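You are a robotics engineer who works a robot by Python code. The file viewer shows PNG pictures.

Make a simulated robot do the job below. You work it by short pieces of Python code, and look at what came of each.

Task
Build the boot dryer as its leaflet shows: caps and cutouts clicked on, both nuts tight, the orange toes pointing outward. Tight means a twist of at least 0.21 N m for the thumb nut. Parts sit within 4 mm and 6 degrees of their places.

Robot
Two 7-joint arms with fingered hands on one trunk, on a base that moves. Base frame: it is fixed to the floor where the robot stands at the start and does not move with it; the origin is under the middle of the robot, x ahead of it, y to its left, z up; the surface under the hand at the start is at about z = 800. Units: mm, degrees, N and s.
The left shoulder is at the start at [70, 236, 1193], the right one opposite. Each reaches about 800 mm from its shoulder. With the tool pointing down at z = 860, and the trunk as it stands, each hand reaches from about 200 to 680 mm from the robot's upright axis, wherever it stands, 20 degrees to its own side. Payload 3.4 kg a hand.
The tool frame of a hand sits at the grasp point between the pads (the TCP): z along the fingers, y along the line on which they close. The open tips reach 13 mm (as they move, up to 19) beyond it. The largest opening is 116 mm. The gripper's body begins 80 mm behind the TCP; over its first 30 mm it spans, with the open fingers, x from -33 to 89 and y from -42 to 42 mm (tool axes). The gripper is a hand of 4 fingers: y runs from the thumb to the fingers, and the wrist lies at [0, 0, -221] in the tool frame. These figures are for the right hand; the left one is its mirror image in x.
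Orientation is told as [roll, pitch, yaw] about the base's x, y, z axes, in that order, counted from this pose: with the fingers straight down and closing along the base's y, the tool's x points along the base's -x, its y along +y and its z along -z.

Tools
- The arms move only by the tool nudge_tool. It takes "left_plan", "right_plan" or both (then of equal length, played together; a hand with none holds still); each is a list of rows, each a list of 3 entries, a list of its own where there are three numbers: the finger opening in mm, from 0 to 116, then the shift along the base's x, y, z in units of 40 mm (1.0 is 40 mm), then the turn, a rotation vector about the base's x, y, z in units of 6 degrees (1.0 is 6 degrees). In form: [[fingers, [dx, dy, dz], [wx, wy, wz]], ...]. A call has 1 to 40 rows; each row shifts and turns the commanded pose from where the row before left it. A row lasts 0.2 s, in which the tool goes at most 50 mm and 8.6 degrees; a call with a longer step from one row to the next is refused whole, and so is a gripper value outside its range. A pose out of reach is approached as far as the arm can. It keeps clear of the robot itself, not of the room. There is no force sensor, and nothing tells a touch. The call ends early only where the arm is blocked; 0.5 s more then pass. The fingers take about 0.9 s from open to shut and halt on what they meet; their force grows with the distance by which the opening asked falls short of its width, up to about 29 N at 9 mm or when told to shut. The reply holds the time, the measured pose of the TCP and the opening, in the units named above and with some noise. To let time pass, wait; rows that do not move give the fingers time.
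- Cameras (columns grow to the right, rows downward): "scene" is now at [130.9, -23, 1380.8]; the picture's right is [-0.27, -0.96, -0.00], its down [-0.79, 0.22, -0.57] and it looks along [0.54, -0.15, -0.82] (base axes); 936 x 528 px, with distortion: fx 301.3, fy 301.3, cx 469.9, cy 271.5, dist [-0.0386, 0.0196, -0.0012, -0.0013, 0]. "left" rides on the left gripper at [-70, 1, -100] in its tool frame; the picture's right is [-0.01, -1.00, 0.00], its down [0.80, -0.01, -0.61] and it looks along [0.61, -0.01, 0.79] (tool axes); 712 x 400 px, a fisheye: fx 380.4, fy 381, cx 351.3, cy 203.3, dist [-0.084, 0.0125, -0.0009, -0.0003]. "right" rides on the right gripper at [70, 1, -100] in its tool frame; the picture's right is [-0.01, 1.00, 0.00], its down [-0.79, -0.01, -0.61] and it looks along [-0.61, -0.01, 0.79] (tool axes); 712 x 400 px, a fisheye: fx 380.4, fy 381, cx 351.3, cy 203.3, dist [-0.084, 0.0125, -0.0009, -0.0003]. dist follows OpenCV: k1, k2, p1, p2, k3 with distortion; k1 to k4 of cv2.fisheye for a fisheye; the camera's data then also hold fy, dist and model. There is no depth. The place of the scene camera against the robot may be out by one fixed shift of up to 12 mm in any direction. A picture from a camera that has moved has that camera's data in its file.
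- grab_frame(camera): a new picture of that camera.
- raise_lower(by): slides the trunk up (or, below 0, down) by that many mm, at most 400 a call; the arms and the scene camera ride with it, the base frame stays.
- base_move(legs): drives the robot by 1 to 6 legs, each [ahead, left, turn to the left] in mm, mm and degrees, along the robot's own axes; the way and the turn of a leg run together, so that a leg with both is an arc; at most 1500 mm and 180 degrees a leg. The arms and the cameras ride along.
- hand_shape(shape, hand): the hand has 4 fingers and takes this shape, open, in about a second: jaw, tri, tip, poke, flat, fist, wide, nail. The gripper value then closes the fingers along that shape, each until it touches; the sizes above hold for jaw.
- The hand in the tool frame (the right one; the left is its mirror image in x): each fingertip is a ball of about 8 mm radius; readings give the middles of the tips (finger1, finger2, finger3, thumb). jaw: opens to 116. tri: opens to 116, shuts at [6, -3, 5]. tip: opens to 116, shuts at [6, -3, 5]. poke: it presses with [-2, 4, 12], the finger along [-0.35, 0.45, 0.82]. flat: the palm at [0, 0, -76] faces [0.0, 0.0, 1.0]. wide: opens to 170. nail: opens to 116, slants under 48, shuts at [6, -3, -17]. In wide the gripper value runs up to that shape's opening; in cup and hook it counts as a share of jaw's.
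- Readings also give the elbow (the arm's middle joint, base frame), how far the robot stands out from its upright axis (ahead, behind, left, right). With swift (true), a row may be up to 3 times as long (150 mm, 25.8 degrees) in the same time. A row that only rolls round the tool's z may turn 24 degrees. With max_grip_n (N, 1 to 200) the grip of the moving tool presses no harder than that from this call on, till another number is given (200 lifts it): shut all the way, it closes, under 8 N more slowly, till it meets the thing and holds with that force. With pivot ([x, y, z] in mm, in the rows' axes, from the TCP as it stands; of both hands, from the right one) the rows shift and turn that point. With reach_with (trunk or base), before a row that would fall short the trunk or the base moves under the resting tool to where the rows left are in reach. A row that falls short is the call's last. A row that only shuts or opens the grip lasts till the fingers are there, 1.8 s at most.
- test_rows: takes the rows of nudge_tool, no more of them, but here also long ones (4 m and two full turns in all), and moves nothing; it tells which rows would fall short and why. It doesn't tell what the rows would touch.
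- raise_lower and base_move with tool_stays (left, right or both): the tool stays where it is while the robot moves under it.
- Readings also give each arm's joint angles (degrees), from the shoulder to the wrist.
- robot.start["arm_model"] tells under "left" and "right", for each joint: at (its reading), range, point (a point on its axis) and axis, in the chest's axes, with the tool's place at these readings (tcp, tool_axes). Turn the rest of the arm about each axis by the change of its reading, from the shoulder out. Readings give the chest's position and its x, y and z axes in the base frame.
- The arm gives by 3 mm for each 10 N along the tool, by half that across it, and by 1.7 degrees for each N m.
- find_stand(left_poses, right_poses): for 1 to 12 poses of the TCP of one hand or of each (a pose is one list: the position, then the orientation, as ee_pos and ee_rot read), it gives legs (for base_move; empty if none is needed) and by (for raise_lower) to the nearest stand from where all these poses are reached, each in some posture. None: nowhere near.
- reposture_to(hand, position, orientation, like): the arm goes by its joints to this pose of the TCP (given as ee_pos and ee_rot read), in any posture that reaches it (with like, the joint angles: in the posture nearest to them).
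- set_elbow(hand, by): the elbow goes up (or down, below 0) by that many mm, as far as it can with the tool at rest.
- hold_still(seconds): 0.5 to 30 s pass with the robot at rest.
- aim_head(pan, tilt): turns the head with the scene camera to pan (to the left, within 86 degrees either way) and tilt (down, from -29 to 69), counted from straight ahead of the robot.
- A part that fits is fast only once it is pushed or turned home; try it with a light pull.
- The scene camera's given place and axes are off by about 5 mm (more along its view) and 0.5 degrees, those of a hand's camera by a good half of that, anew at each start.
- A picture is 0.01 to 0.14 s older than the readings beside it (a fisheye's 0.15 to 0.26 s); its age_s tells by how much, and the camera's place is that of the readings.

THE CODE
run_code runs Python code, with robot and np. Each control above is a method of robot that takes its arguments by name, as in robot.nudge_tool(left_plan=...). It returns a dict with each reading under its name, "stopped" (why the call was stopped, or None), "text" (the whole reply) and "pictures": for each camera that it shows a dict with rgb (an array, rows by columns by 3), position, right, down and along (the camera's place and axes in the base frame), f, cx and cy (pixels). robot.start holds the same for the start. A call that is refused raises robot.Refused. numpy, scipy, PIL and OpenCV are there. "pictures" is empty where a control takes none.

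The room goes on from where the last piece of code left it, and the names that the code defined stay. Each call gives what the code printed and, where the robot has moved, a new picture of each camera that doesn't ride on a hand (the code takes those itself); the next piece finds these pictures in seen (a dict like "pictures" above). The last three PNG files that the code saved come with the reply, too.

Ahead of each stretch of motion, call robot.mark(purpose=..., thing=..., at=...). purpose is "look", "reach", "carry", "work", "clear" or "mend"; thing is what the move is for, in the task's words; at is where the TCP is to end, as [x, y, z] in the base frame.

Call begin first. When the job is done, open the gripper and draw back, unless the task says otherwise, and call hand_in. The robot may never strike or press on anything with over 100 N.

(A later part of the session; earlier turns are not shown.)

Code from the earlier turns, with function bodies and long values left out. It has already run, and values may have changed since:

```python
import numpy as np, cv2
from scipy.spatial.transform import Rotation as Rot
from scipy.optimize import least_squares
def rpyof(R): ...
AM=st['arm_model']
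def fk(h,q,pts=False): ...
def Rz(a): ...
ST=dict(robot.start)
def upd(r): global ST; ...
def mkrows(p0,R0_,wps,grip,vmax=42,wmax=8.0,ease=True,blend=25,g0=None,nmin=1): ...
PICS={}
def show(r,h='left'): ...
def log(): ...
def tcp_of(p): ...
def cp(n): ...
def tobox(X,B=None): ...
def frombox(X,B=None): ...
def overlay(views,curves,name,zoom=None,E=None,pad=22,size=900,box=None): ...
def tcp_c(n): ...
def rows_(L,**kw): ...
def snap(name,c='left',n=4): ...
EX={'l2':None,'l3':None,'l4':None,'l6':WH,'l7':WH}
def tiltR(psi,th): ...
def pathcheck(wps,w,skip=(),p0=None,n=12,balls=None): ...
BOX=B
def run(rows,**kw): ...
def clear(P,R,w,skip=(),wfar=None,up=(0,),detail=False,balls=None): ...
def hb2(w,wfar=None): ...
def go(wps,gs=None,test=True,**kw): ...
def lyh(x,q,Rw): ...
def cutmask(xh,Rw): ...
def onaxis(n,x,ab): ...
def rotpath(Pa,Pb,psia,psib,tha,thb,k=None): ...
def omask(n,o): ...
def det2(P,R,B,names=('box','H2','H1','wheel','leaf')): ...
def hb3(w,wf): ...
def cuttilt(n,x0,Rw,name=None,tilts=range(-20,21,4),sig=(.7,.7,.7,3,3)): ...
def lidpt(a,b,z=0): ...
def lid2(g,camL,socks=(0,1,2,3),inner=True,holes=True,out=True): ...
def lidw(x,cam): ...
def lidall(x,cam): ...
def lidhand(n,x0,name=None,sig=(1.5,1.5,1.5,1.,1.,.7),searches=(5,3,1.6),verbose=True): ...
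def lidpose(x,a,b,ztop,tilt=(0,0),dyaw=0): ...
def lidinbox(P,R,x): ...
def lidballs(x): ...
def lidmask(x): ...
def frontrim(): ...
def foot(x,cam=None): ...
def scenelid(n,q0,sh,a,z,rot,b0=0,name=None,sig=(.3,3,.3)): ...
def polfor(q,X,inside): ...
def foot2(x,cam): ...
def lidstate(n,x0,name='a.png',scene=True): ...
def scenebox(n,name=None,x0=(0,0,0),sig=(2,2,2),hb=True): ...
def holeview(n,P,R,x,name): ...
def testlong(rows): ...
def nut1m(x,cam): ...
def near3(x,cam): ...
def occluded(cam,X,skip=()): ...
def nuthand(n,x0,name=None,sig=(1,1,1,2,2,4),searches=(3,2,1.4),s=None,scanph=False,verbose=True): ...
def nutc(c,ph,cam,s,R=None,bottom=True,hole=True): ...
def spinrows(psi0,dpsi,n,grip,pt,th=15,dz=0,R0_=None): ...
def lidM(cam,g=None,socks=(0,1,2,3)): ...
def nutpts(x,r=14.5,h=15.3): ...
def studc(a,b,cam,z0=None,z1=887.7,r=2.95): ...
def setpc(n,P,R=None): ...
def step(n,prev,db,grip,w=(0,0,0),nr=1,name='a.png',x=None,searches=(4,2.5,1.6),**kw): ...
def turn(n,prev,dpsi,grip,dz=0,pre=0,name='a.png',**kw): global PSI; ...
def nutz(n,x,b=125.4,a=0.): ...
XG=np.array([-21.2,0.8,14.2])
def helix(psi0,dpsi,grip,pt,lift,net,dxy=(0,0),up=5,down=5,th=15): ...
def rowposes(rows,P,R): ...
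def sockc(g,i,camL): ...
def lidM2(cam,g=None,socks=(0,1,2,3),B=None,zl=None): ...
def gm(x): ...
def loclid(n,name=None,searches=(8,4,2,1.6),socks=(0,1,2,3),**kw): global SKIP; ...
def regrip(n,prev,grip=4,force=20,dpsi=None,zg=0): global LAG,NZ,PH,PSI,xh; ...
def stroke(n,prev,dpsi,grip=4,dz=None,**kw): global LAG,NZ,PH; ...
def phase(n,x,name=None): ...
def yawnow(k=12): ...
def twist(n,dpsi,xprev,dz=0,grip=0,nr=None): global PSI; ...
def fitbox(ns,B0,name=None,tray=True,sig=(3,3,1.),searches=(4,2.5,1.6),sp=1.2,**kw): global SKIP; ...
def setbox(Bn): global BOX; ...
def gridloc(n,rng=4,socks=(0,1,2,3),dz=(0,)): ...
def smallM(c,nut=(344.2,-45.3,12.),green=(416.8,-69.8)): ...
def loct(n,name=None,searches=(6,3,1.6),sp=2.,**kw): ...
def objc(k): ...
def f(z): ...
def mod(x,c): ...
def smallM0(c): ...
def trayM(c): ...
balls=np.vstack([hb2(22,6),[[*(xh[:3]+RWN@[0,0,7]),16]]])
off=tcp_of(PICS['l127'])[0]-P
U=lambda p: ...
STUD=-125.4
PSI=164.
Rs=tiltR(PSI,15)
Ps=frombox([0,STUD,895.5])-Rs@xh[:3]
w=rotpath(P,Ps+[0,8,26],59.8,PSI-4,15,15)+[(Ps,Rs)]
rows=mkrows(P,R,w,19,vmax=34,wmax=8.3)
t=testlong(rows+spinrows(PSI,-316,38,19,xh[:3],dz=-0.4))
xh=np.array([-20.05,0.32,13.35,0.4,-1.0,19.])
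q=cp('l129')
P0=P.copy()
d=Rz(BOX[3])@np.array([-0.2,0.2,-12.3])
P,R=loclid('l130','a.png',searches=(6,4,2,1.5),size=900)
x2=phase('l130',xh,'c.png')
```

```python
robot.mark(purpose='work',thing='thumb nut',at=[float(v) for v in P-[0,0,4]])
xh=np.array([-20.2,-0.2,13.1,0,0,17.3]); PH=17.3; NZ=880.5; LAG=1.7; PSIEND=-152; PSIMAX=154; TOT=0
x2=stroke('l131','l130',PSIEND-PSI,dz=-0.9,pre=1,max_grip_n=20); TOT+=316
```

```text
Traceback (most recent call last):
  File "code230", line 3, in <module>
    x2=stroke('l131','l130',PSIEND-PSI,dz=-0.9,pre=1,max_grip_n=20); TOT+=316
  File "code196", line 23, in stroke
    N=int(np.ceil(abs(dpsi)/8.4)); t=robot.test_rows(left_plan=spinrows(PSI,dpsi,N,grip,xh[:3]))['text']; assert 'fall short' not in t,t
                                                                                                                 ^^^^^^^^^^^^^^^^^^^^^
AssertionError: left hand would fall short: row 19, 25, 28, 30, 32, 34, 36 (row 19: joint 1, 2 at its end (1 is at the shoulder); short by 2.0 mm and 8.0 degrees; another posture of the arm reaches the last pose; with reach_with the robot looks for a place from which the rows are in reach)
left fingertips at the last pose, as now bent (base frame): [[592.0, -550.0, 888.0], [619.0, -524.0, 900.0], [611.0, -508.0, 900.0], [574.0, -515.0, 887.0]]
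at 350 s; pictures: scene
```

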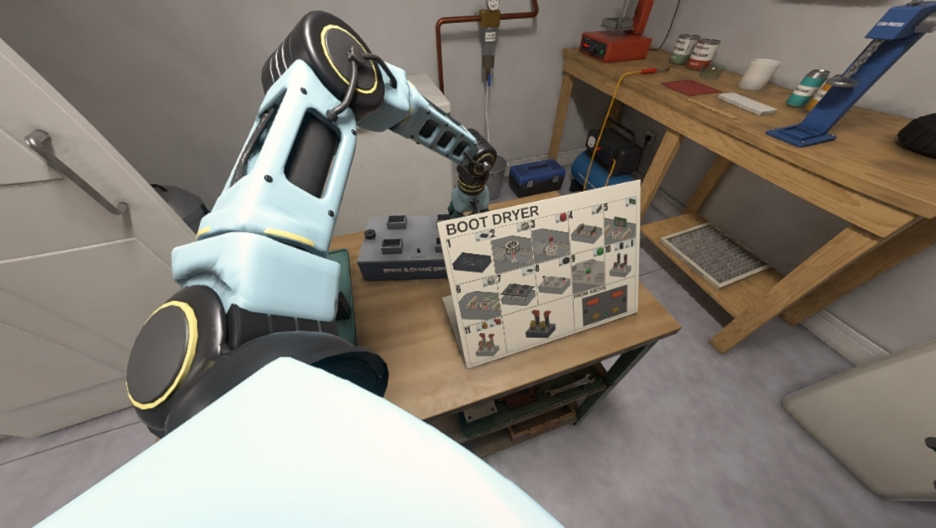

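```python
print(np.array(AM['left']['range']),ST['robot x, y, heading'],ST['chest position'])
def ikq1(P,R,q1,q0,stand=None,zc=None):
    stand=stand or [ST['chest position'][0],ST['chest position'][1],ST['robot x, y, heading'][2]]; zc=zc or ST['chest position'][2]
    Rb=Rz(stand[2]); c=np.array([stand[0],stand[1],zc]); pl=Rb.T@(np.array(P)-c); Rl=Rb.T@R
    def f(z):
        q=np.r_[q1,z]; T,RR=fk('left',q); return np.r_[T-pl,Rot.from_matrix(RR@Rl.T).as_rotvec()*300]
    s=least_squares(f,q0[1:]); q=np.r_[q1,s.x]; return q,np.linalg.norm(s.fun),fk('left',q,True)[2]@Rb.T+c
c0=frombox([0,STUD,880.]); qa=np.array(ST['left_joint angles'])
for psi in (164,154,120,60,0,-60,-120,-152):
    Rr=tiltR(psi,15); Pp=c0-Rr@xh[:3]; print('psi',psi); q0=np.array([-56,140,10,70,-60,60,psi-10.])
    for q1 in (-56,-40,-20,0,20,40,60):
        q,e,J=ikq1(Pp,Rr,q1,q0); 
        if e<1: q0=q
        print('   ',q.round(0),round(e,1),J[3].round())
```

```text
[[ -66.  170.]
 [ -23.  147.]
 [-147.  147.]
 [   2.  144.]
 [-164.  164.]
 [-115.  115.]
 [-172.  172.]] [-21.8, -176.8, -69.7] [-20.4, -181.3, 1190.7]
psi 164
    [-56. 141.  12.  79. -60.  43. 159.] 0.0 [ 449. -288. 1289.]
    [-40. 140.   0.  95. -64.  36. 163.] 51.7 [ 444. -248. 1333.]
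    [-20. 108.   0. 107. -97.  52. 169.] 101.2 [ 489. -123. 1258.]
    [   0.   64.    0.  106. -130.   81.  157.] 95.1 [ 466. -104. 1071.]
    [  20.   38.    0.   94. -155.   99.  142.] 45.0 [ 417. -199.  997.]
    [  40.   48.  -26.   79. -139.   96.  150.] 0.0 [ 458. -229. 1060.]
    [  60.   60.  -62.   79. -118.   84.  160.] 0.0 [ 486. -218. 1124.]
psi 154
    [-56. 137.  15.  80. -65.  43. 150.] 0.0 [ 459. -274. 1283.]
    [-40. 139.   0.  95. -63.  34. 152.] 48.3 [ 447. -245. 1331.]
    [-20. 107.   0. 107. -96.  51. 159.] 96.9 [ 490. -121. 1255.]
    [   0.   64.    0.  106. -128.   79.  147.] 90.3 [ 466. -104. 1072.]
    [  20.   39.    0.   93. -152.   97.  133.] 40.9 [ 420. -197. 1000.]
    [  40.    4.   28.   80. -200.  102.  100.] 0.0 [ 324. -333.  999.]
    [  60.  -16.   62.   80. -235.   86.   80.] 0.0 [ 262. -405. 1068.]
psi 120
    [-56. 130.  19.  80. -62.  41. 110.] 0.0 [ 474. -248. 1271.]
    [-40. 136.   0.  93. -54.  30. 108.] 41.6 [ 456. -233. 1322.]
    [-20. 104.   0. 105. -90.  46. 120.] 86.8 [ 491. -117. 1245.]
    [   0.   66.    0.  103. -120.   73.  112.] 79.5 [ 470. -102. 1080.]
    [  20.   42.    0.   91. -141.   93.  100.] 33.1 [ 431. -189. 1010.]
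    [  40.    5.   32.   81. -191.  103.   66.] 0.0 [ 329. -330.  999.]
    [  60.  -13.   64.   81. -227.   91.   44.] 0.0 [ 273. -403. 1067.]
psi 60
    [-56. 143.  -0.  72.  -7.  44.  12.] 5.2 [ 447. -291. 1290.]
    [-40. 132.   0.  89. -30.  38.  27.] 52.4 [ 464. -222. 1313.]
    [-20. 104.   0. 100. -70.  48.  45.] 93.1 [ 492. -115. 1241.]
    [   0.   69.    0.   98. -101.   72.   47.] 87.8 [ 475. -100. 1095.]
    [  20.   47.    0.   87. -123.   93.   40.] 46.4 [ 443. -179. 1024.]
    [  40.   21.   19.   69. -161.  110.   19.] 0.0 [ 389. -296. 1016.]
    [  60.   -3.   60.   69. -216.  105.  -11.] 0.0 [ 319. -389. 1067.]
psi 0
    [-56. 145.   0.  69. -10.  58. -43.] 33.2 [ 442. -297. 1293.]
    [-40. 134.   0.  86. -28.  52. -32.] 78.8 [ 459. -229. 1319.]
    [-20. 107.   0.  98. -62.  59. -17.] 120.8 [ 490. -121. 1254.]
    [  0.  72.   0.  97. -95.  82. -12.] 119.3 [ 479.  -99. 1105.]
    [  20.   47.    0.   86. -120.  104.  -18.] 79.5 [ 444. -178. 1025.]
    [  40.   34.    0.   65. -140.  114.  -29.] 25.3 [ 426. -267. 1035.]
    [ 60.   8.  46.  51. -28. 246. 121.] 0.0 [ 366. -368. 1075.]
psi -60
    [-56. 150.   0.  70. -22.  63. -92.] 44.4 [ 427. -314. 1300.]
    [-40. 140.   0.  88. -38.  57. -83.] 93.0 [ 446. -246. 1332.]
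    [-20. 111.   0. 101. -69.  66. -70.] 140.6 [ 485. -131. 1275.]
    [   0.   72.    0.  101. -104.   92.  -69.] 142.6 [ 479.  -99. 1104.]
    [  20.   43.    0.   90. -135.  114.  -80.] 99.6 [ 433. -188. 1012.]
    [ 40.  29.  -0.  68.  23. 239.  88.] 39.6 [ 411. -281. 1027.]
    [ 60.  11.  32.  44. -29. 245.  67.] 0.0 [ 373. -366. 1080.]
psi -120
    [ -56.  154.    0.   74.  -35.   55. -140.] 29.6 [ 414. -326. 1305.]
    [ -40.  143.    0.   92.  -52.   51. -131.] 82.6 [ 435. -258. 1341.]
    [ -20.  113.    0.  105.  -83.   63. -122.] 134.6 [ 483. -134. 1282.]
    [   0.   67.    0.  106. -122.   93. -128.] 135.1 [ 472. -102. 1086.]
    [  20.   37.    0.   93. -156.  113. -144.] 85.8 [ 414. -201.  995.]
    [  40.   25.    0.   70. -175.  117. -155.] 21.6 [ 396. -293. 1019.]
    [ 60.  -4.  50.  59. -60. 259.  -2.] 0.0 [ 312. -393. 1070.]
psi -152
    [ -56.  154.    0.   76.  -40.   48. -167.] 14.9 [ 413. -327. 1305.]
    [ -40.  143.    0.   94.  -59.   45. -156.] 69.9 [ 435. -257. 1340.]
    [ -20.  111.    0.  107.  -91.   59. -149.] 122.0 [ 485. -131. 1275.]
    [   0.   65.    0.  107. -129.   89. -159.] 119.6 [ 467. -103. 1074.]
    [  20.   36.    0.   94. -160.  108. -177.] 68.5 [ 410. -204.  992.]
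    [  40.   24.    0.   71. -176.  111. -187.] 4.1 [ 394. -294. 1019.]
    [  60.   52.  -56.   69. -124.   97. -162.] 0.0 [ 472. -252. 1111.]
at 350 s; pictures: none, as the robot has not moved
```

```python
print(AM['left']['axis'][0],AM['left']['point'][0])
lo,hi=np.array(AM['left']['range']).T
def ikA(P,R,stand,zc,q0,q1max=0):
    Rb=Rz(stand[2]); c=np.array([stand[0],stand[1],zc]); pl=Rb.T@(np.array(P)-c); Rl=Rb.T@R
    h=hi-3; h=h.copy(); l=(lo+3).copy()
    def f(q):
        T,RR=fk('left',q); return np.r_[T-pl,Rot.from_matrix(RR@Rl.T).as_rotvec()*300,(q-q0)*0.003]
    s=least_squares(f,np.clip(q0,l+.1,h-.1),bounds=(l,h)); return s.x,np.linalg.norm(s.fun[:6]),fk('left',s.x,True)[2]@Rb.T+c
st=[-20.4,-181.3,-69.7]
for dz in (-100,-50,0,50,100):
    q0=qa.copy(); out=[]
    for psi in range(164,-160,-20):
        Rr=tiltR(psi,15); q0,e,J=ikA(c0-Rr@xh[:3],Rr,st,1191+dz,q0); out.append((psi,int(q0[0]),int(q0[1]),round(e)))
    print(dz,out[::2])
```

```text
[0.0, -1.0, 0.0009] [67.1, 170.2, 0.1]
-100 [(164, -41, 140, 0), (124, -40, 129, 0), (84, -46, 123, 0), (44, -56, 124, 0), (4, -62, 131, 0), (-36, -62, 142, 0), (-76, -62, 143, 0), (-116, -57, 141, 0), (-156, -51, 136, 0)]
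-50 [(164, -48, 140, 0), (124, -47, 129, 0), (84, -54, 122, 0), (44, -62, 123, 0), (4, -62, 138, 0), (-36, -62, 143, 9), (-76, -62, 143, 10), (-116, -62, 143, 0), (-156, -56, 138, 0)]
0 [(164, -55, 141, 0), (124, -56, 130, 0), (84, -62, 123, 0), (44, -62, 134, 0), (4, -62, 143, 14), (-36, -62, 143, 26), (-76, -62, 143, 27), (-116, -62, 143, 16), (-156, -62, 142, 0)]
50 [(164, -62, 143, 5), (124, -62, 137, 0), (84, -62, 143, 2), (44, -62, 143, 19), (4, -62, 143, 37), (-36, -62, 143, 48), (-76, -62, 143, 49), (-116, -62, 143, 39), (-156, -62, 143, 22)]
100 [(164, -62, 143, 38), (124, -62, 143, 31), (84, -62, 143, 36), (44, -62, 142, 49), (4, -62, 143, 65), (-36, -62, 143, 75), (-76, -62, 143, 75), (-116, -62, 143, 67), (-156, -62, 143, 52)]
at 350 s; pictures: none, as the robot has not moved
```

```python
s1_=spinrows(164,-136,17,4,xh[:3]); print(robot.test_rows(left_plan=s1_)['text'][:200])
def merge(rows,k):
    out=[]
    for i in range(0,len(rows),k):
        rr=rows[i:i+k]; out.append([rr[-1][0],[float(v) for v in np.sum([r[1] for r in rr],0)],[float(v) for v in np.sum([r[2] for r in rr],0)]])
    return out
for dz in (90,110,130,160):
    rows=merge(s1_,3)+[[4.,[0,0,dz/40],[0,0,0]]]+merge(spinrows(28,125,15,4,xh[:3]),3)+merge(spinrows(153,-305,40,4,xh[:3]),2)
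    print(dz,len(rows),robot.test_rows(left_plan=rows)['text'][:260].split('\n')[0])
print({k:v for k,v in ST.items() if 'right' in k or 'stands' in k or 'out' in k})
```

```text
every row is in reach
left fingertips at the last pose, as now bent (base frame): [[576.0, -515.0, 888.0], [549.0, -541.0, 900.0], [558.0, -557.0, 900.0], [595.0, -549.0, 887.0]]
90 32 every row is in reach
110 32 every row is in reach
130 32 every row is in reach
160 32 every row is in reach
{'right_ee_pos': [-133.2, -628.9, 1114.3], 'right_ee_rot': [0.1, 0.0, -69.6], 'right_gripper_width': 115.8, 'right_shape': 'jaw', 'right_fingertips': [[19.4, 66.3, 4.9], [-18.5, 66.9, 5.2], [-19.1, -65.6, 5.1], [19.1, -66.1, 5.2]], 'right_joint angles': [-10.6, 131.5, 25.4, 119.3, -49.2, 79.1, 128.8], 'right_elbow': [-382.0, -451.2, 1373.7], "left joints allow a turn about the tool's z of": [330.0, -10.0], 'stands out': [605.0, 263.0, 504.0, 511.0]}
at 350 s; pictures: scene
```

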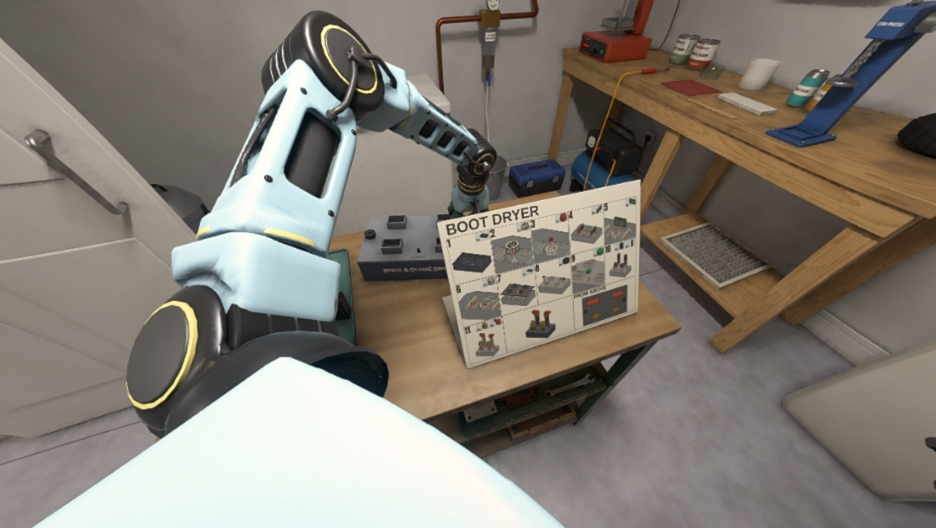

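```python
LE=np.array([[440,-395,1065]])+np.outer(np.linspace(0,420,43),[-0.1805,-0.9836,0]); LE=np.vstack([LE,np.linspace([440,-395,1065],[310,-370,806],15)])
def armclear(J):
    out=[]
    for a,b,r in ((J[1],J[3],70),(J[3],J[5],55)):
        X=np.linspace(a,b,25); out.append(np.min(np.linalg.norm(X[:,None]-LE[None],axis=2))-r)
    return np.round(out)
def ikq3(P,R,q3,q0,stand,zc):
    Rb=Rz(stand[2]); c=np.array([stand[0],stand[1],zc]); pl=Rb.T@(np.array(P)-c); Rl=Rb.T@R
    def f(z):
        q=np.r_[z[:2],q3,z[2:]]; T,RR=fk('left',q); return np.r_[T-pl,Rot.from_matrix(RR@Rl.T).as_rotvec()*300]
    s=least_squares(f,np.r_[q0[:2],q0[3:]]); q=np.r_[s.x[:2],q3,s.x[2:]]; return q,np.linalg.norm(s.fun),fk('left',q,True)[2]@Rb.T+c
for psi in (153,30,-60,-152):
    Rr=tiltR(psi,15); print(psi)
    for q3 in (-30,-15,0,15,30,45):
        q,e,J=ikq3(c0-Rr@xh[:3],Rr,q3,np.array([-50,140,0,75,-40,60,psi-10.]),st,1081); print('   ',q.round(),bool(np.all((q>lo)&(q<hi))),J[3].round(),armclear(J))
x2=stroke('l131','l130',-136,dz=-0.4,pre=1,max_grip_n=20); TOT=136
```

```text
153
    [-46. 177. -30.  82.  21.  43.  98.] False [ 325. -352. 1252.] [149.  47.]
    [-40. 163. -15.  82. -12.  42. 118.] False [ 371. -310. 1262.] [150.  55.]
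    [-38. 149.   0.  82. -41.  48. 135.] False [ 416. -269. 1247.] [148.  59.]
    [-40. 136.  15.  82. -61.  57. 145.] True [ 451. -240. 1217.] [144.  57.]
    [-46. 127.  30.  82. -75.  65. 149.] True [ 473. -223. 1185.] [139.  52.]
    [-54. 121.  45.  82. -84.  72. 150.] True [ 485. -215. 1156.] [134.  48.]
30
    [-54. 166. -30.  62.  32.  73. -32.] False [ 381. -345. 1215.] [99. 60.]
    [-50. 156. -15.  62.  12.  69. -23.] False [ 408. -314. 1219.] [107.  68.]
    [-48. 146.   0.  62.  -8.  69. -13.] True [ 435. -284. 1210.] [112.  72.]
    [-50. 137.  15.  62. -26.  71.  -5.] True [ 456. -262. 1192.] [114.  74.]
    [-54. 130.  30.  62. -40.  75.   1.] True [ 471. -247. 1170.] [114.  74.]
    [-60. 125.  45.  62. -51.  79.   6.] True [ 481. -238. 1148.] [112.  72.]
-60
    [ -63.  168.  -30.   47.   17.   87. -111.] False [ 376. -371. 1178.] [62. 38.]
    [ -61.  162.  -15.   47.    1.   86. -104.] False [ 395. -353. 1184.] [64. 44.]
    [-60. 155.   0.  47. -15.  86. -98.] False [ 414. -335. 1182.] [64. 46.]
    [-61. 148.  15.  47. -30.  89. -92.] False [ 431. -320. 1173.] [62. 44.]
    [-63. 142.  30.  47. -44.  92. -88.] True [ 445. -308. 1160.] [59. 41.]
    [-68. 138.  45.  47. -56.  96. -84.] False [ 455. -299. 1144.] [55. 37.]
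-152
    [ -52.  178.  -30.   71.    9.   57. -197.] False [ 327. -370. 1229.] [129.  44.]
    [ -48.  167.  -15.   71.  -14.   58. -184.] False [ 364. -339. 1239.] [127.  52.]
    [ -46.  155.    0.   71.  -36.   62. -173.] False [ 401. -309. 1233.] [122.  56.]
    [ -48.  145.   15.   71.  -54.   69. -165.] True [ 433. -284. 1214.] [115.  55.]
    [ -52.  136.   30.   71.  -68.   77. -161.] True [ 456. -267. 1188.] [108.  50.]
    [ -59.  130.   45.   71.  -79.   83. -159.] True [ 470. -257. 1162.] [101.  43.]
t 353.9 stop None |pos [568.9, -540.6, 898.2] rot [-0.1, 14.8, 28.0] w 18.9 
  q [-65.5, 138.5, 15.4, 58.6, -19.4, 60.3, -12.9] elb [459.8, -292.3, 1253.7] chest [-21.7, -182.2, 1189.0]
  rows 18 cam tcp [ 566.81 -539.47  898.52] [-0.13 14.75 28.13]
l131 [-1.92 -2.69 -1.29 -0.04  0.03 -0.18] n 71 med 0.18
  tcp in box [  -8.38 -138.05  897.25] [-0.01 14.79 28.3 ]
nut bottom in box (old hold) [   1.31 -125.08  879.43]
[[-19.0, 18.7, 4.9], [18.8, 4.6, -0.4], [19.0, -6.2, -0.3], [-18.4, -16.7, 4.7]]
fit [-19.69   0.86  11.97  -0.25   0.22  17.26] n 52 med|r| 0.12 inl 0.92
l131 free [   0.33 -124.63  880.65] on axis [  -0.16 -125.28  879.77] in hand [-19.12   0.87  13.03] phase 17.3
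phase change -0.0 expected z 880.12 yaw lag 0.3
at 354 s; pictures: scene, a.png, c.png
```

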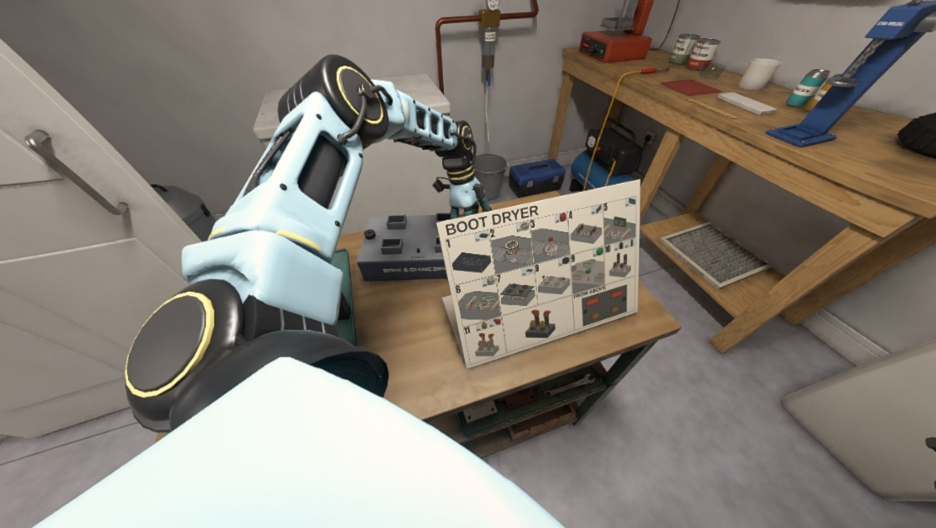

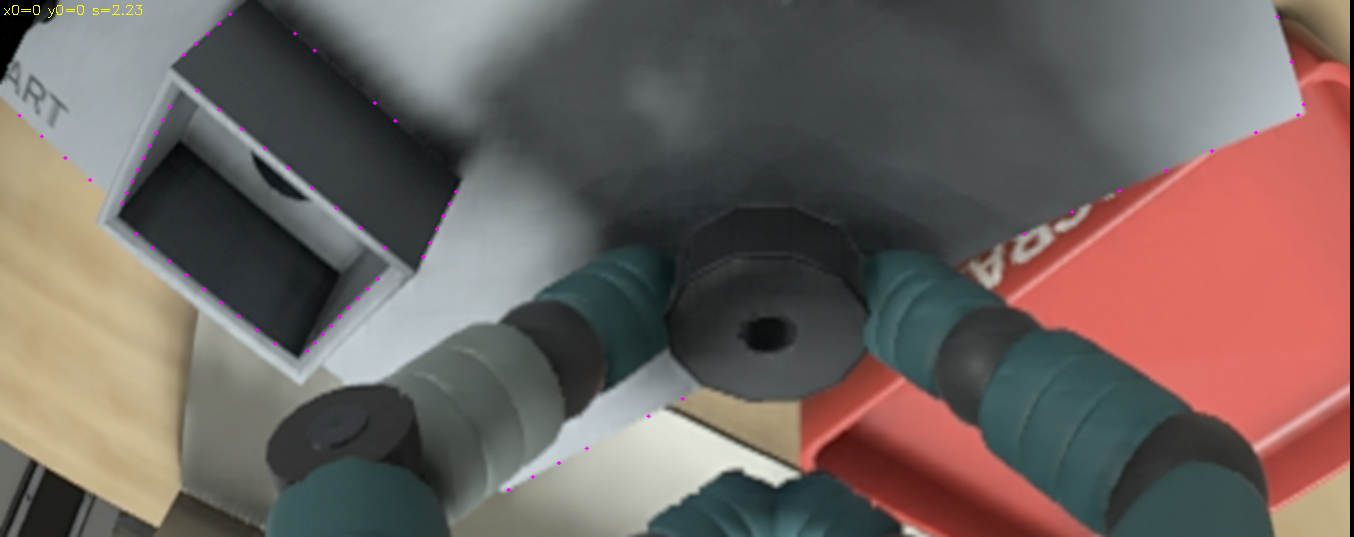

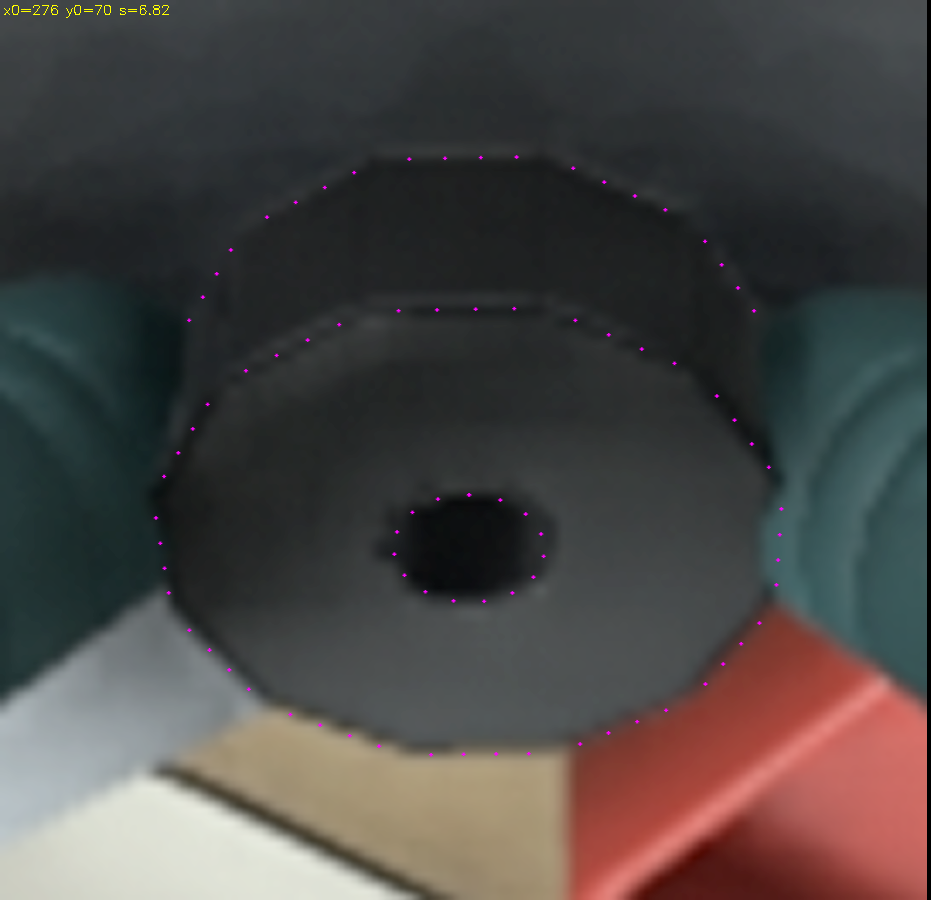

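```python
P,R=tcp_c('l131'); dps=122.3; Rc=tiltR(PSI,15)
rows_([(37,[0,0,1.5],[0,0,0],1),(37,[0,0,0],[0,0,0],2)],max_grip_n=200)
N=15; dz=np.zeros(N); dz[:6]=16*np.hanning(8)[1:-1]/np.hanning(8).sum()
rows=spinrows(PSI,dps,N,37,xh[:3],dz=dz); run(rows); PSI+=dps
r=upd(robot.raise_lower(by=-130,tool_stays='left')); log(); show(r)
snap('l132'); Pr,Rr=tcp_of(PICS['l132']); print(Pr,rpyof(Rr),PSI)
EX['l132']=nutpts([-24,0,28,0,0]); setpc('l132',Pr-off); gridloc('l132',rng=4,dz=(-1.5,0,1.5))
P,R=loclid('l132','a.png',searches=(3,2,1.5),size=900)
x0=np.r_[R.T@(frombox([0,STUD,NZ])-P),0,0,15]; print(x0); x2=phase('l132',x0,'c.png'); print(x2); nutz('l132',x2,b=STUD)
```

```text
t 355.1 stop None |pos [571.2, -539.2, 898.0] rot [-0.1, 14.8, 28.0] w 38.0 
  q [-65.1, 138.4, 15.1, 59.0, -19.5, 60.2, -12.9] elb [456.7, -289.4, 1253.8] chest [-20.6, -182.3, 1191.8]
  cam tcp [ 569.07 -538.53  898.69] [-0.14 14.74 28.16]
t 358.7 stop None |pos [598.3, -541.0, 914.6] rot [0.0, 14.7, 150.5] w 38.5 
  q [-52.8, 137.6, 13.3, 80.3, -61.1, 43.5, 143.8] elb [453.7, -271.4, 1293.9] chest [-20.5, -182.7, 1192.8]
  rows 15 cam tcp [ 597.88 -538.47  914.01] [  0.02  14.63 150.45]
t 361.2 stop None |pos [597.9, -541.3, 915.0] rot [0.0, 14.7, 150.4] w 38.5 
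  q [-36.2, 137.4, 14.0, 79.9, -57.1, 60.2, 138.3] elb [442.2, -235.5, 1210.9] chest [-21.3, -182.0, 1062.5]
[ 597.5  -538.84  914.42] [  0.06  14.63 150.39] 150.3
[(90.0, 0.0, 1.0, 0.0), (80.8, -1.0, 1.0, 0.0), (78.4, -2.0, 0.0, 1.5), (71.5, -3.0, -1.0, 1.5)]
l132 [ 1.34 -2.39 -1.87 -0.08 -0.01  0.15] n 152 med 0.2
  tcp in box [  16.25 -125.91  913.8 ] [ -0.05  14.71 150.26]
[-24.27   0.68  28.45   0.     0.    15.  ]
[-25.19   0.31  27.45   0.2   -0.43  16.11]
l132 free [  -1.12 -124.95  880.86] on axis [   0.03 -125.04  879.33] in hand [-24.47   0.32  29.22] phase 16.1
at 361 s; pictures: scene, a.png, c.png
```

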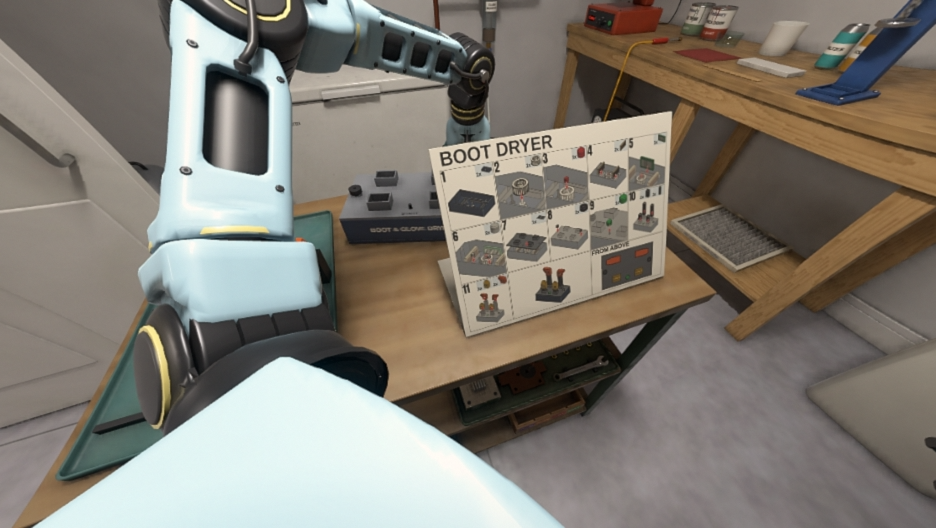

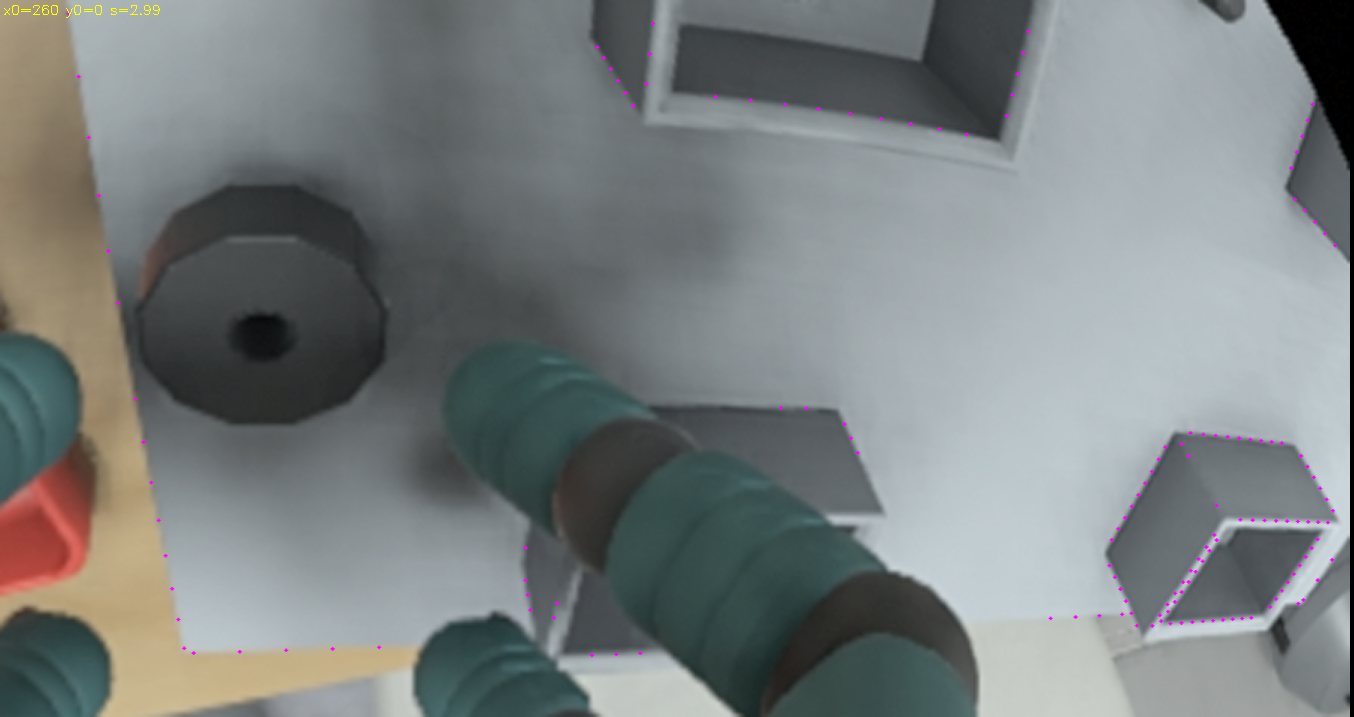

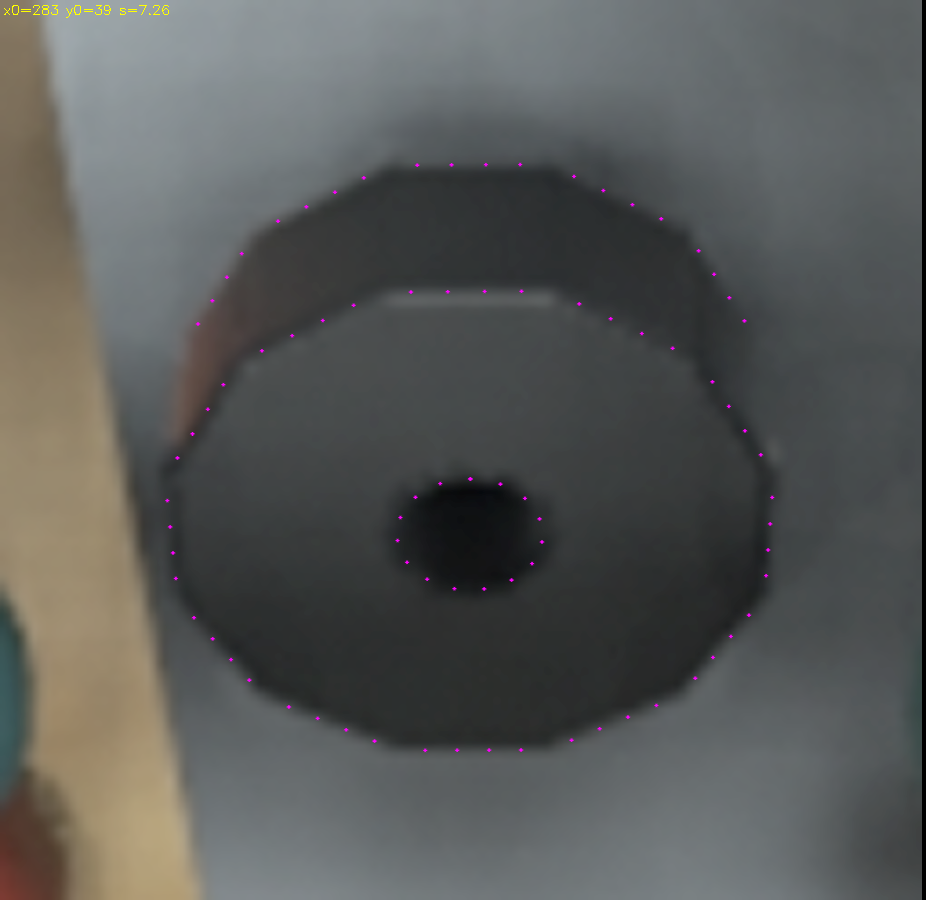

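```python
xe=(x0[:3]+x2[:3])/2; xe[1]=x2[1]; d=R@(xe-XG)+[0,0,-0.4]; print(d,clear(P+d,R,38,skip=('box',),balls=hb2(38),detail=True))
rows_([(37,d*.7,[0,0,0],2),(33,d*.3,[0,0,0],1),(33,[0,0,0],[0,0,0],1),(4,[0,0,0],[0,0,0],1)],max_grip_n=20)
m='l133'; snap(m); EX[m]=nutpts(np.r_[XG,0,0,0]); setpc(m,P+d); P,R=loclid(m,searches=(5,2.5,1.6))
x2=phase(m,np.r_[R.T@(frombox([0,STUD,NZ])-P),0,0,16]); nutz(m,x2,b=STUD); PH=x2[5]; LAG=0; print(ST['left_fingertips'])
xh=np.array([-20.7,0.7,13.6,0,0,PH])
x2=stroke('l134',m,PSIEND-PSI,dz=-1.1); TOT+=302
```

```text
[  0.31   0.4  -14.6 ] [('sRR', 4.7), ('sFR', 19.5), ('leaf', 56.0)]
t 363.7 stop None |pos [599.7, -538.4, 898.5] rot [0.0, 14.7, 150.4] w 17.4 
  q [-38.5, 134.6, 16.8, 80.7, -61.4, 60.0, 140.3] elb [452.4, -234.6, 1198.1] chest [-19.5, -180.5, 1063.0]
  cam tcp [ 597.6  -537.23  899.49] [ -0.01  14.68 150.36]
l133 [ 1.31 -2.12 -0.7  -0.02 -0.01  0.1 ] n 129 med 0.23
  tcp in box [  16.65 -124.5   898.29] [ -0.08  14.7  150.27]
l133 free [  -0.63 -125.    880.06] on axis [   0.03 -125.06  879.32] in hand [-20.81   1.76  14.15] phase 15.9
[[-18.9, 20.1, 4.4], [18.8, 4.3, 1.3], [18.9, -5.5, 2.2], [-18.8, -15.5, 3.7]]
t 371.5 stop None |pos [597.4, -523.4, 898.0] rot [-0.4, 14.9, -152.3] w 17.8 
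  q [-56.5, 130.7, 43.9, 70.1, -77.4, 85.1, -161.0] elb [464.7, -257.8, 1154.0] chest [-20.4, -180.1, 1063.4]
  rows 36 cam tcp [ 597.75 -521.54  899.83] [  -0.36   14.89 -152.32]
l134 [ 2.41 -2.56 -0.16 -0.06  0.31 -0.27] n 107 med 0.25
  tcp in box [   8.32 -111.2   898.02] [  -0.34   14.95 -151.9 ]
nut bottom in box (old hold) [  -0.94 -124.87  879.53]
[[-19.0, 18.9, 4.1], [18.8, 4.3, 1.3], [18.9, -5.5, 2.2], [-19.4, -17.4, 4.0]]
fit [-20.97   0.84  13.82   0.08  -0.63  17.27] n 48 med|r| 0.29 inl 0.9
l134 free [  -0.94 -125.11  879.25] on axis [  -0.75 -124.85  878.88] in hand [-20.74   0.84  14.26] phase 17.3
phase change 1.4 expected z 879.28 yaw lag 0.1
at 372 s; pictures: scene, a.png, c.png
```

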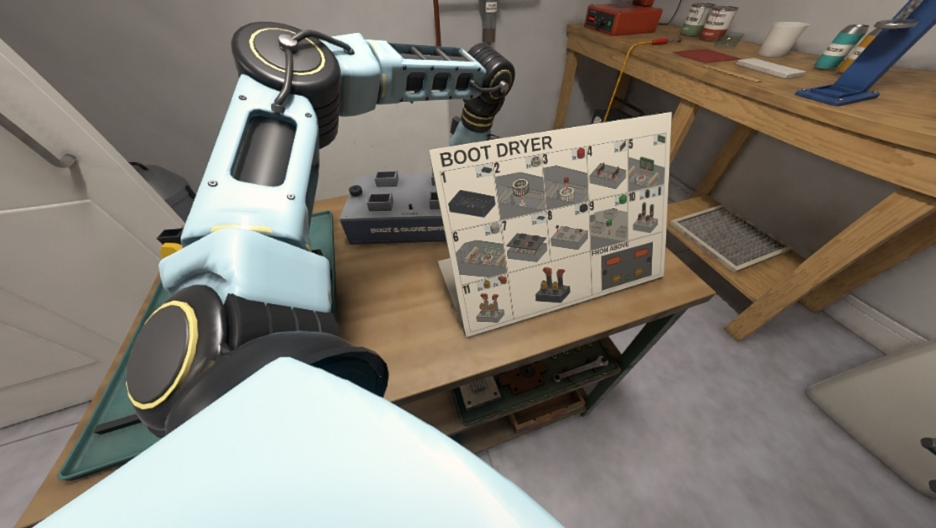

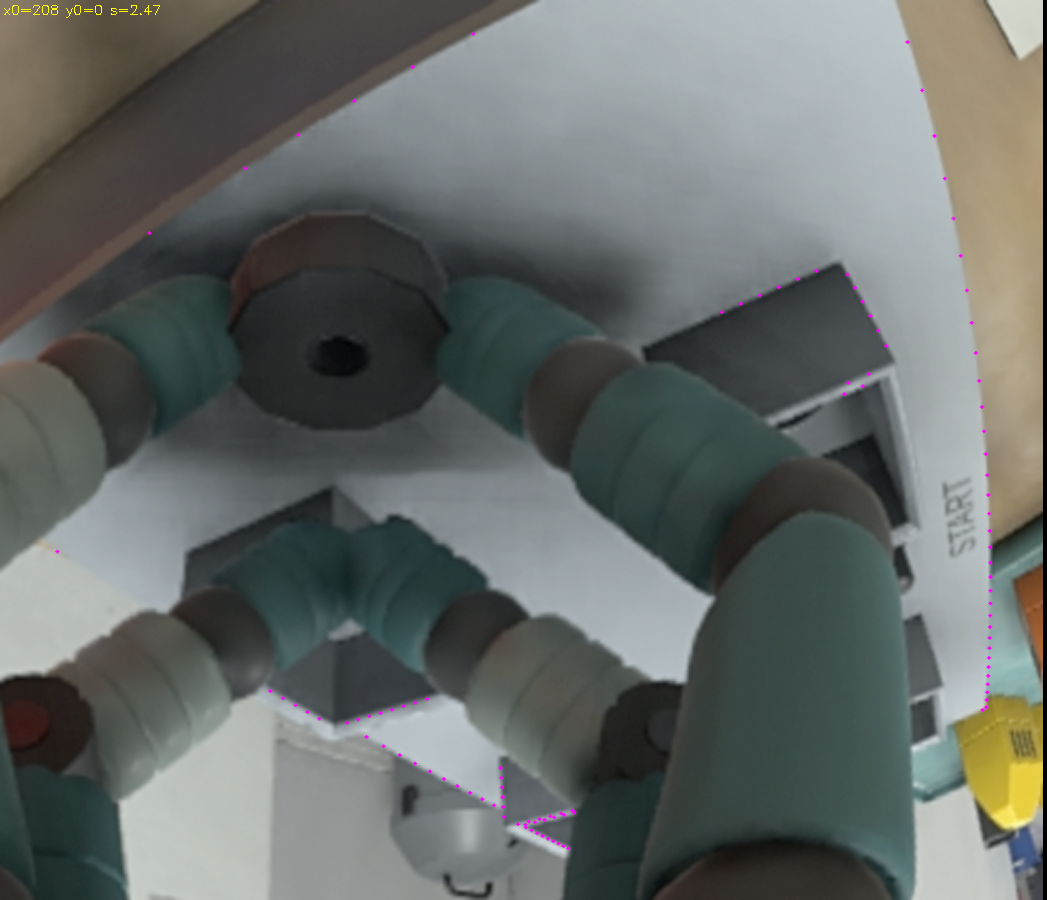

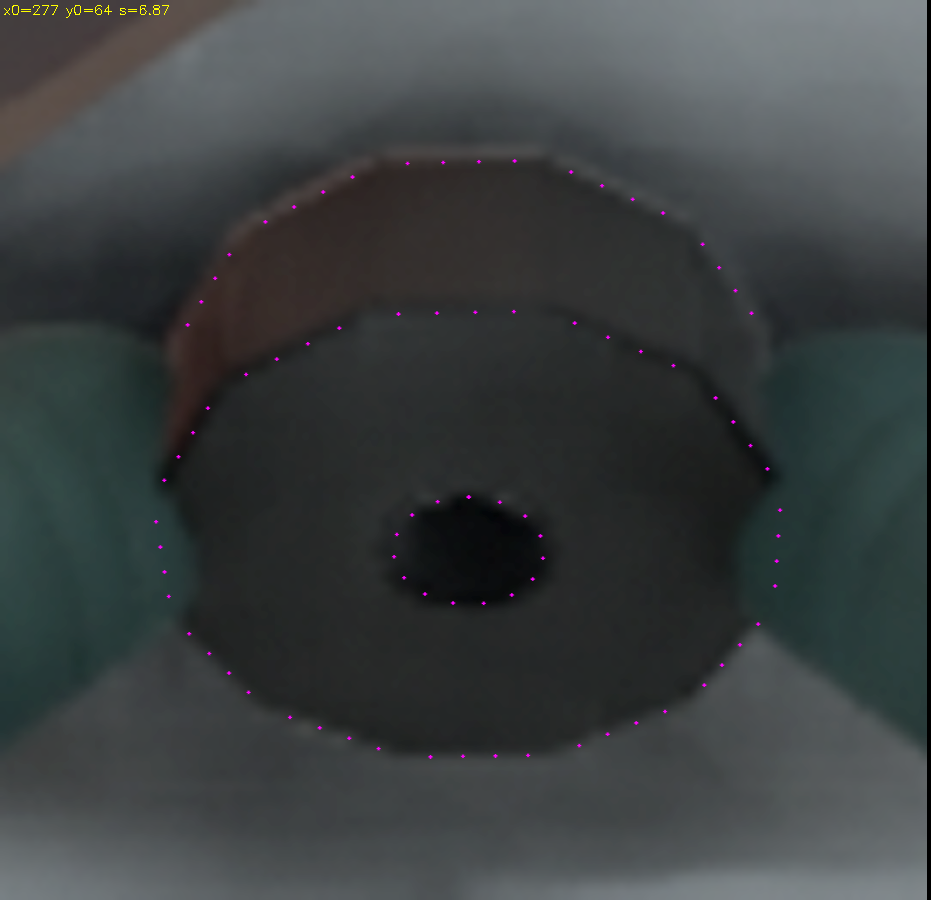

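```python
def regrip2(n,prev,grip=4,force=20,dpsi=None,zg=-0.5,W=36):
    global PSI,NZ,PH,LAG,xh
    P,R=tcp_c(prev); ph=(PH-15+15)%30-15
    if dpsi is None: dpsi=30*np.floor((PSIMAX-PSI-ph)/30)+ph
    Rc=tiltR(PSI,15); piv=xh[:3]; H=910.5-P[2]
    Pe,Re=rowposes(helix(PSI,dpsi,W,piv,13,0),P,Rc)[-1]; tgt=frombox([0,STUD,NZ])-Re@XG+[0,0,zg]; e=tgt-Pe
    pre=[[float(W),[0,0,H*f/40],[0,0,0]] for f in (.3,.45)]
    rows=pre+helix(PSI,dpsi,W,piv,H*.25,e[2]-H*.75,dxy=e[:2]*0.5,up=1,down=5)
    B=hb2(W+1); cl=[clear(p,r,W,skip=('box',),balls=B) for p,r in [(P,Rc)]+rowposes(rows,P,Rc)]; t=testlong(rows)
    print('return',round(dpsi,1),'clear',np.round([min(cl[:3]),min(cl[3:-3]),min(cl[-3:])],1),t[:22]); assert min(cl)>2 and 'fall short' not in t
    rows_([(W,[0,0,LAG],[0,0,0],1),(W,[0,0,0],[0,0,0],2)],max_grip_n=200)
    run(rows); PSI+=dpsi
    snap(n); EX[n]=nutpts(np.r_[XG,0,0,0]); setpc(n,tgt+[0,0,.5]); P,R=loclid(n,'a.png',size=700,searches=(8,5,2.5,1.6))
    x0=np.r_[R.T@(frombox([0,STUD,NZ])-P),0,0,15]; x2=nuthand(n,x0,sig=(1,1,1,.5,.5,4)); nutz(n,x2,b=STUD)
    xe=(x0[:3]+x2[:3])/2; xe[1]=x2[1]; d=R@(xe-XG)+[0,0,zg]; print('corr',d); assert np.linalg.norm(d)<4.5
    rows_([(30,d,[0,0,0],1),(grip,[0,0,0],[0,0,0],1)],max_grip_n=force)
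    m=n+'g'; snap(m); EX[m]=EX[n]; setpc(m,P+d); P,R=loclid(m,searches=(5,2.5,1.6))
    x2=nuthand(m,np.r_[R.T@(frombox([0,STUD,NZ])-P),0,0,x2[5]],sig=(1,1,1,.5,.5,4)); nutz(m,x2,b=STUD); PH=x2[5]; LAG=0
    xh=np.array([-20.7,0.7,13.6,0,0,PH]); return m
NZ=879.15; LAG=0.6
m=regrip2('l135','l134')
dp=PSIEND-PSI; x2=stroke('l136',m,dp,dz=-1.3); TOT-=dp; print(TOT)
```

```text
return 302.3 clear [13.9  5.6  4.7] every row is in reach

t 373.0 stop None |pos [597.7, -524.8, 901.4] rot [-0.2, 14.9, -152.2] w 36.5 
  q [-56.4, 130.9, 44.0, 69.7, -77.3, 85.2, -161.1] elb [467.2, -255.7, 1155.0] chest [-21.2, -182.7, 1062.7]
  cam tcp [ 597.22 -523.37  899.14] [  -0.17   14.89 -152.2 ]
t 381.3 stop None |pos [598.8, -540.2, 899.3] rot [0.0, 15.0, 150.3] w 36.5 
  q [-38.4, 134.7, 17.0, 80.7, -61.7, 60.1, 140.6] elb [453.7, -235.7, 1201.1] chest [-20.8, -181.6, 1061.3]
  rows 38 cam tcp [ 597.45 -538.63  899.45] [ -0.04  14.96 150.47]
l135 [ 2.05 -1.8  -1.06 -0.04 -0.19  0.27] n 128 med 0.22
  tcp in box [  17.08 -125.46  898.73] [ -0.13  14.99 150.14]
fit [-22.15   0.87  13.91   0.62  -0.67  14.17] n 69 med|r| 0.2 inl 0.86
l135 free [  -0.73 -124.99  879.56] on axis [   0.03 -125.06  878.7 ] in hand [-21.64   0.89  14.94] phase 14.2
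corr [-0.57  0.24 -0.67]
t 382.6 stop None |pos [599.0, -540.5, 899.5] rot [-0.1, 14.9, 150.2] w 21.2 
  q [-38.4, 134.7, 17.0, 80.8, -61.7, 60.1, 140.7] elb [453.7, -235.7, 1201.1] chest [-20.9, -181.7, 1061.3]
  cam tcp [ 597.3  -539.16  898.65] [ -0.14  14.89 150.38]
l135g [ 1.96 -2.05 -1.9  -0.03 -0.05  0.05] n 128 med 0.18
  tcp in box [  16.36 -125.76  898.24] [ -0.15  14.93 150.31]
fit [-21.47   0.39  13.84   0.19  -1.04  14.52] n 60 med|r| 0.25 inl 0.87
l135g free [  -0.8  -124.91  879.33] on axis [   0.03 -124.97  878.4 ] in hand [-20.9    0.4   14.96] phase 14.5
t 390.6 stop None |pos [598.6, -524.8, 898.8] rot [-0.2, 14.8, -152.3] w 16.2 
  q [-55.2, 131.8, 41.6, 69.8, -75.7, 84.4, -161.3] elb [462.4, -258.1, 1156.0] chest [-20.6, -181.7, 1061.0]
  rows 36 cam tcp [ 596.73 -523.07  899.34] [  -0.28   14.95 -152.21]
l136 [ 2.01 -1.36  0.58 -0.04  0.37 -0.29] n 102 med 0.26
  tcp in box [   9.05 -112.16  897.98] [  -0.28   14.99 -151.74]
nut bottom in box (old hold) [  -0.14 -125.85  879.48]
[[-19.8, 18.5, 4.2], [19.4, 6.9, 1.6], [18.6, -4.3, 2.8], [-19.0, -18.7, 4.0]]
fit [-21.34  -0.41  14.16  -0.03  -1.98  46.58] n 55 med|r| 0.2 inl 0.84
l136 free [  -1.32 -125.58  878.78] on axis [  -0.79 -124.84  877.75] in hand [-20.72  -0.41  15.39] phase 46.6
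phase change 2.1 expected z 878.31 yaw lag 0.26
740.2705348217678
at 391 s; pictures: scene, a.png, c.png
```

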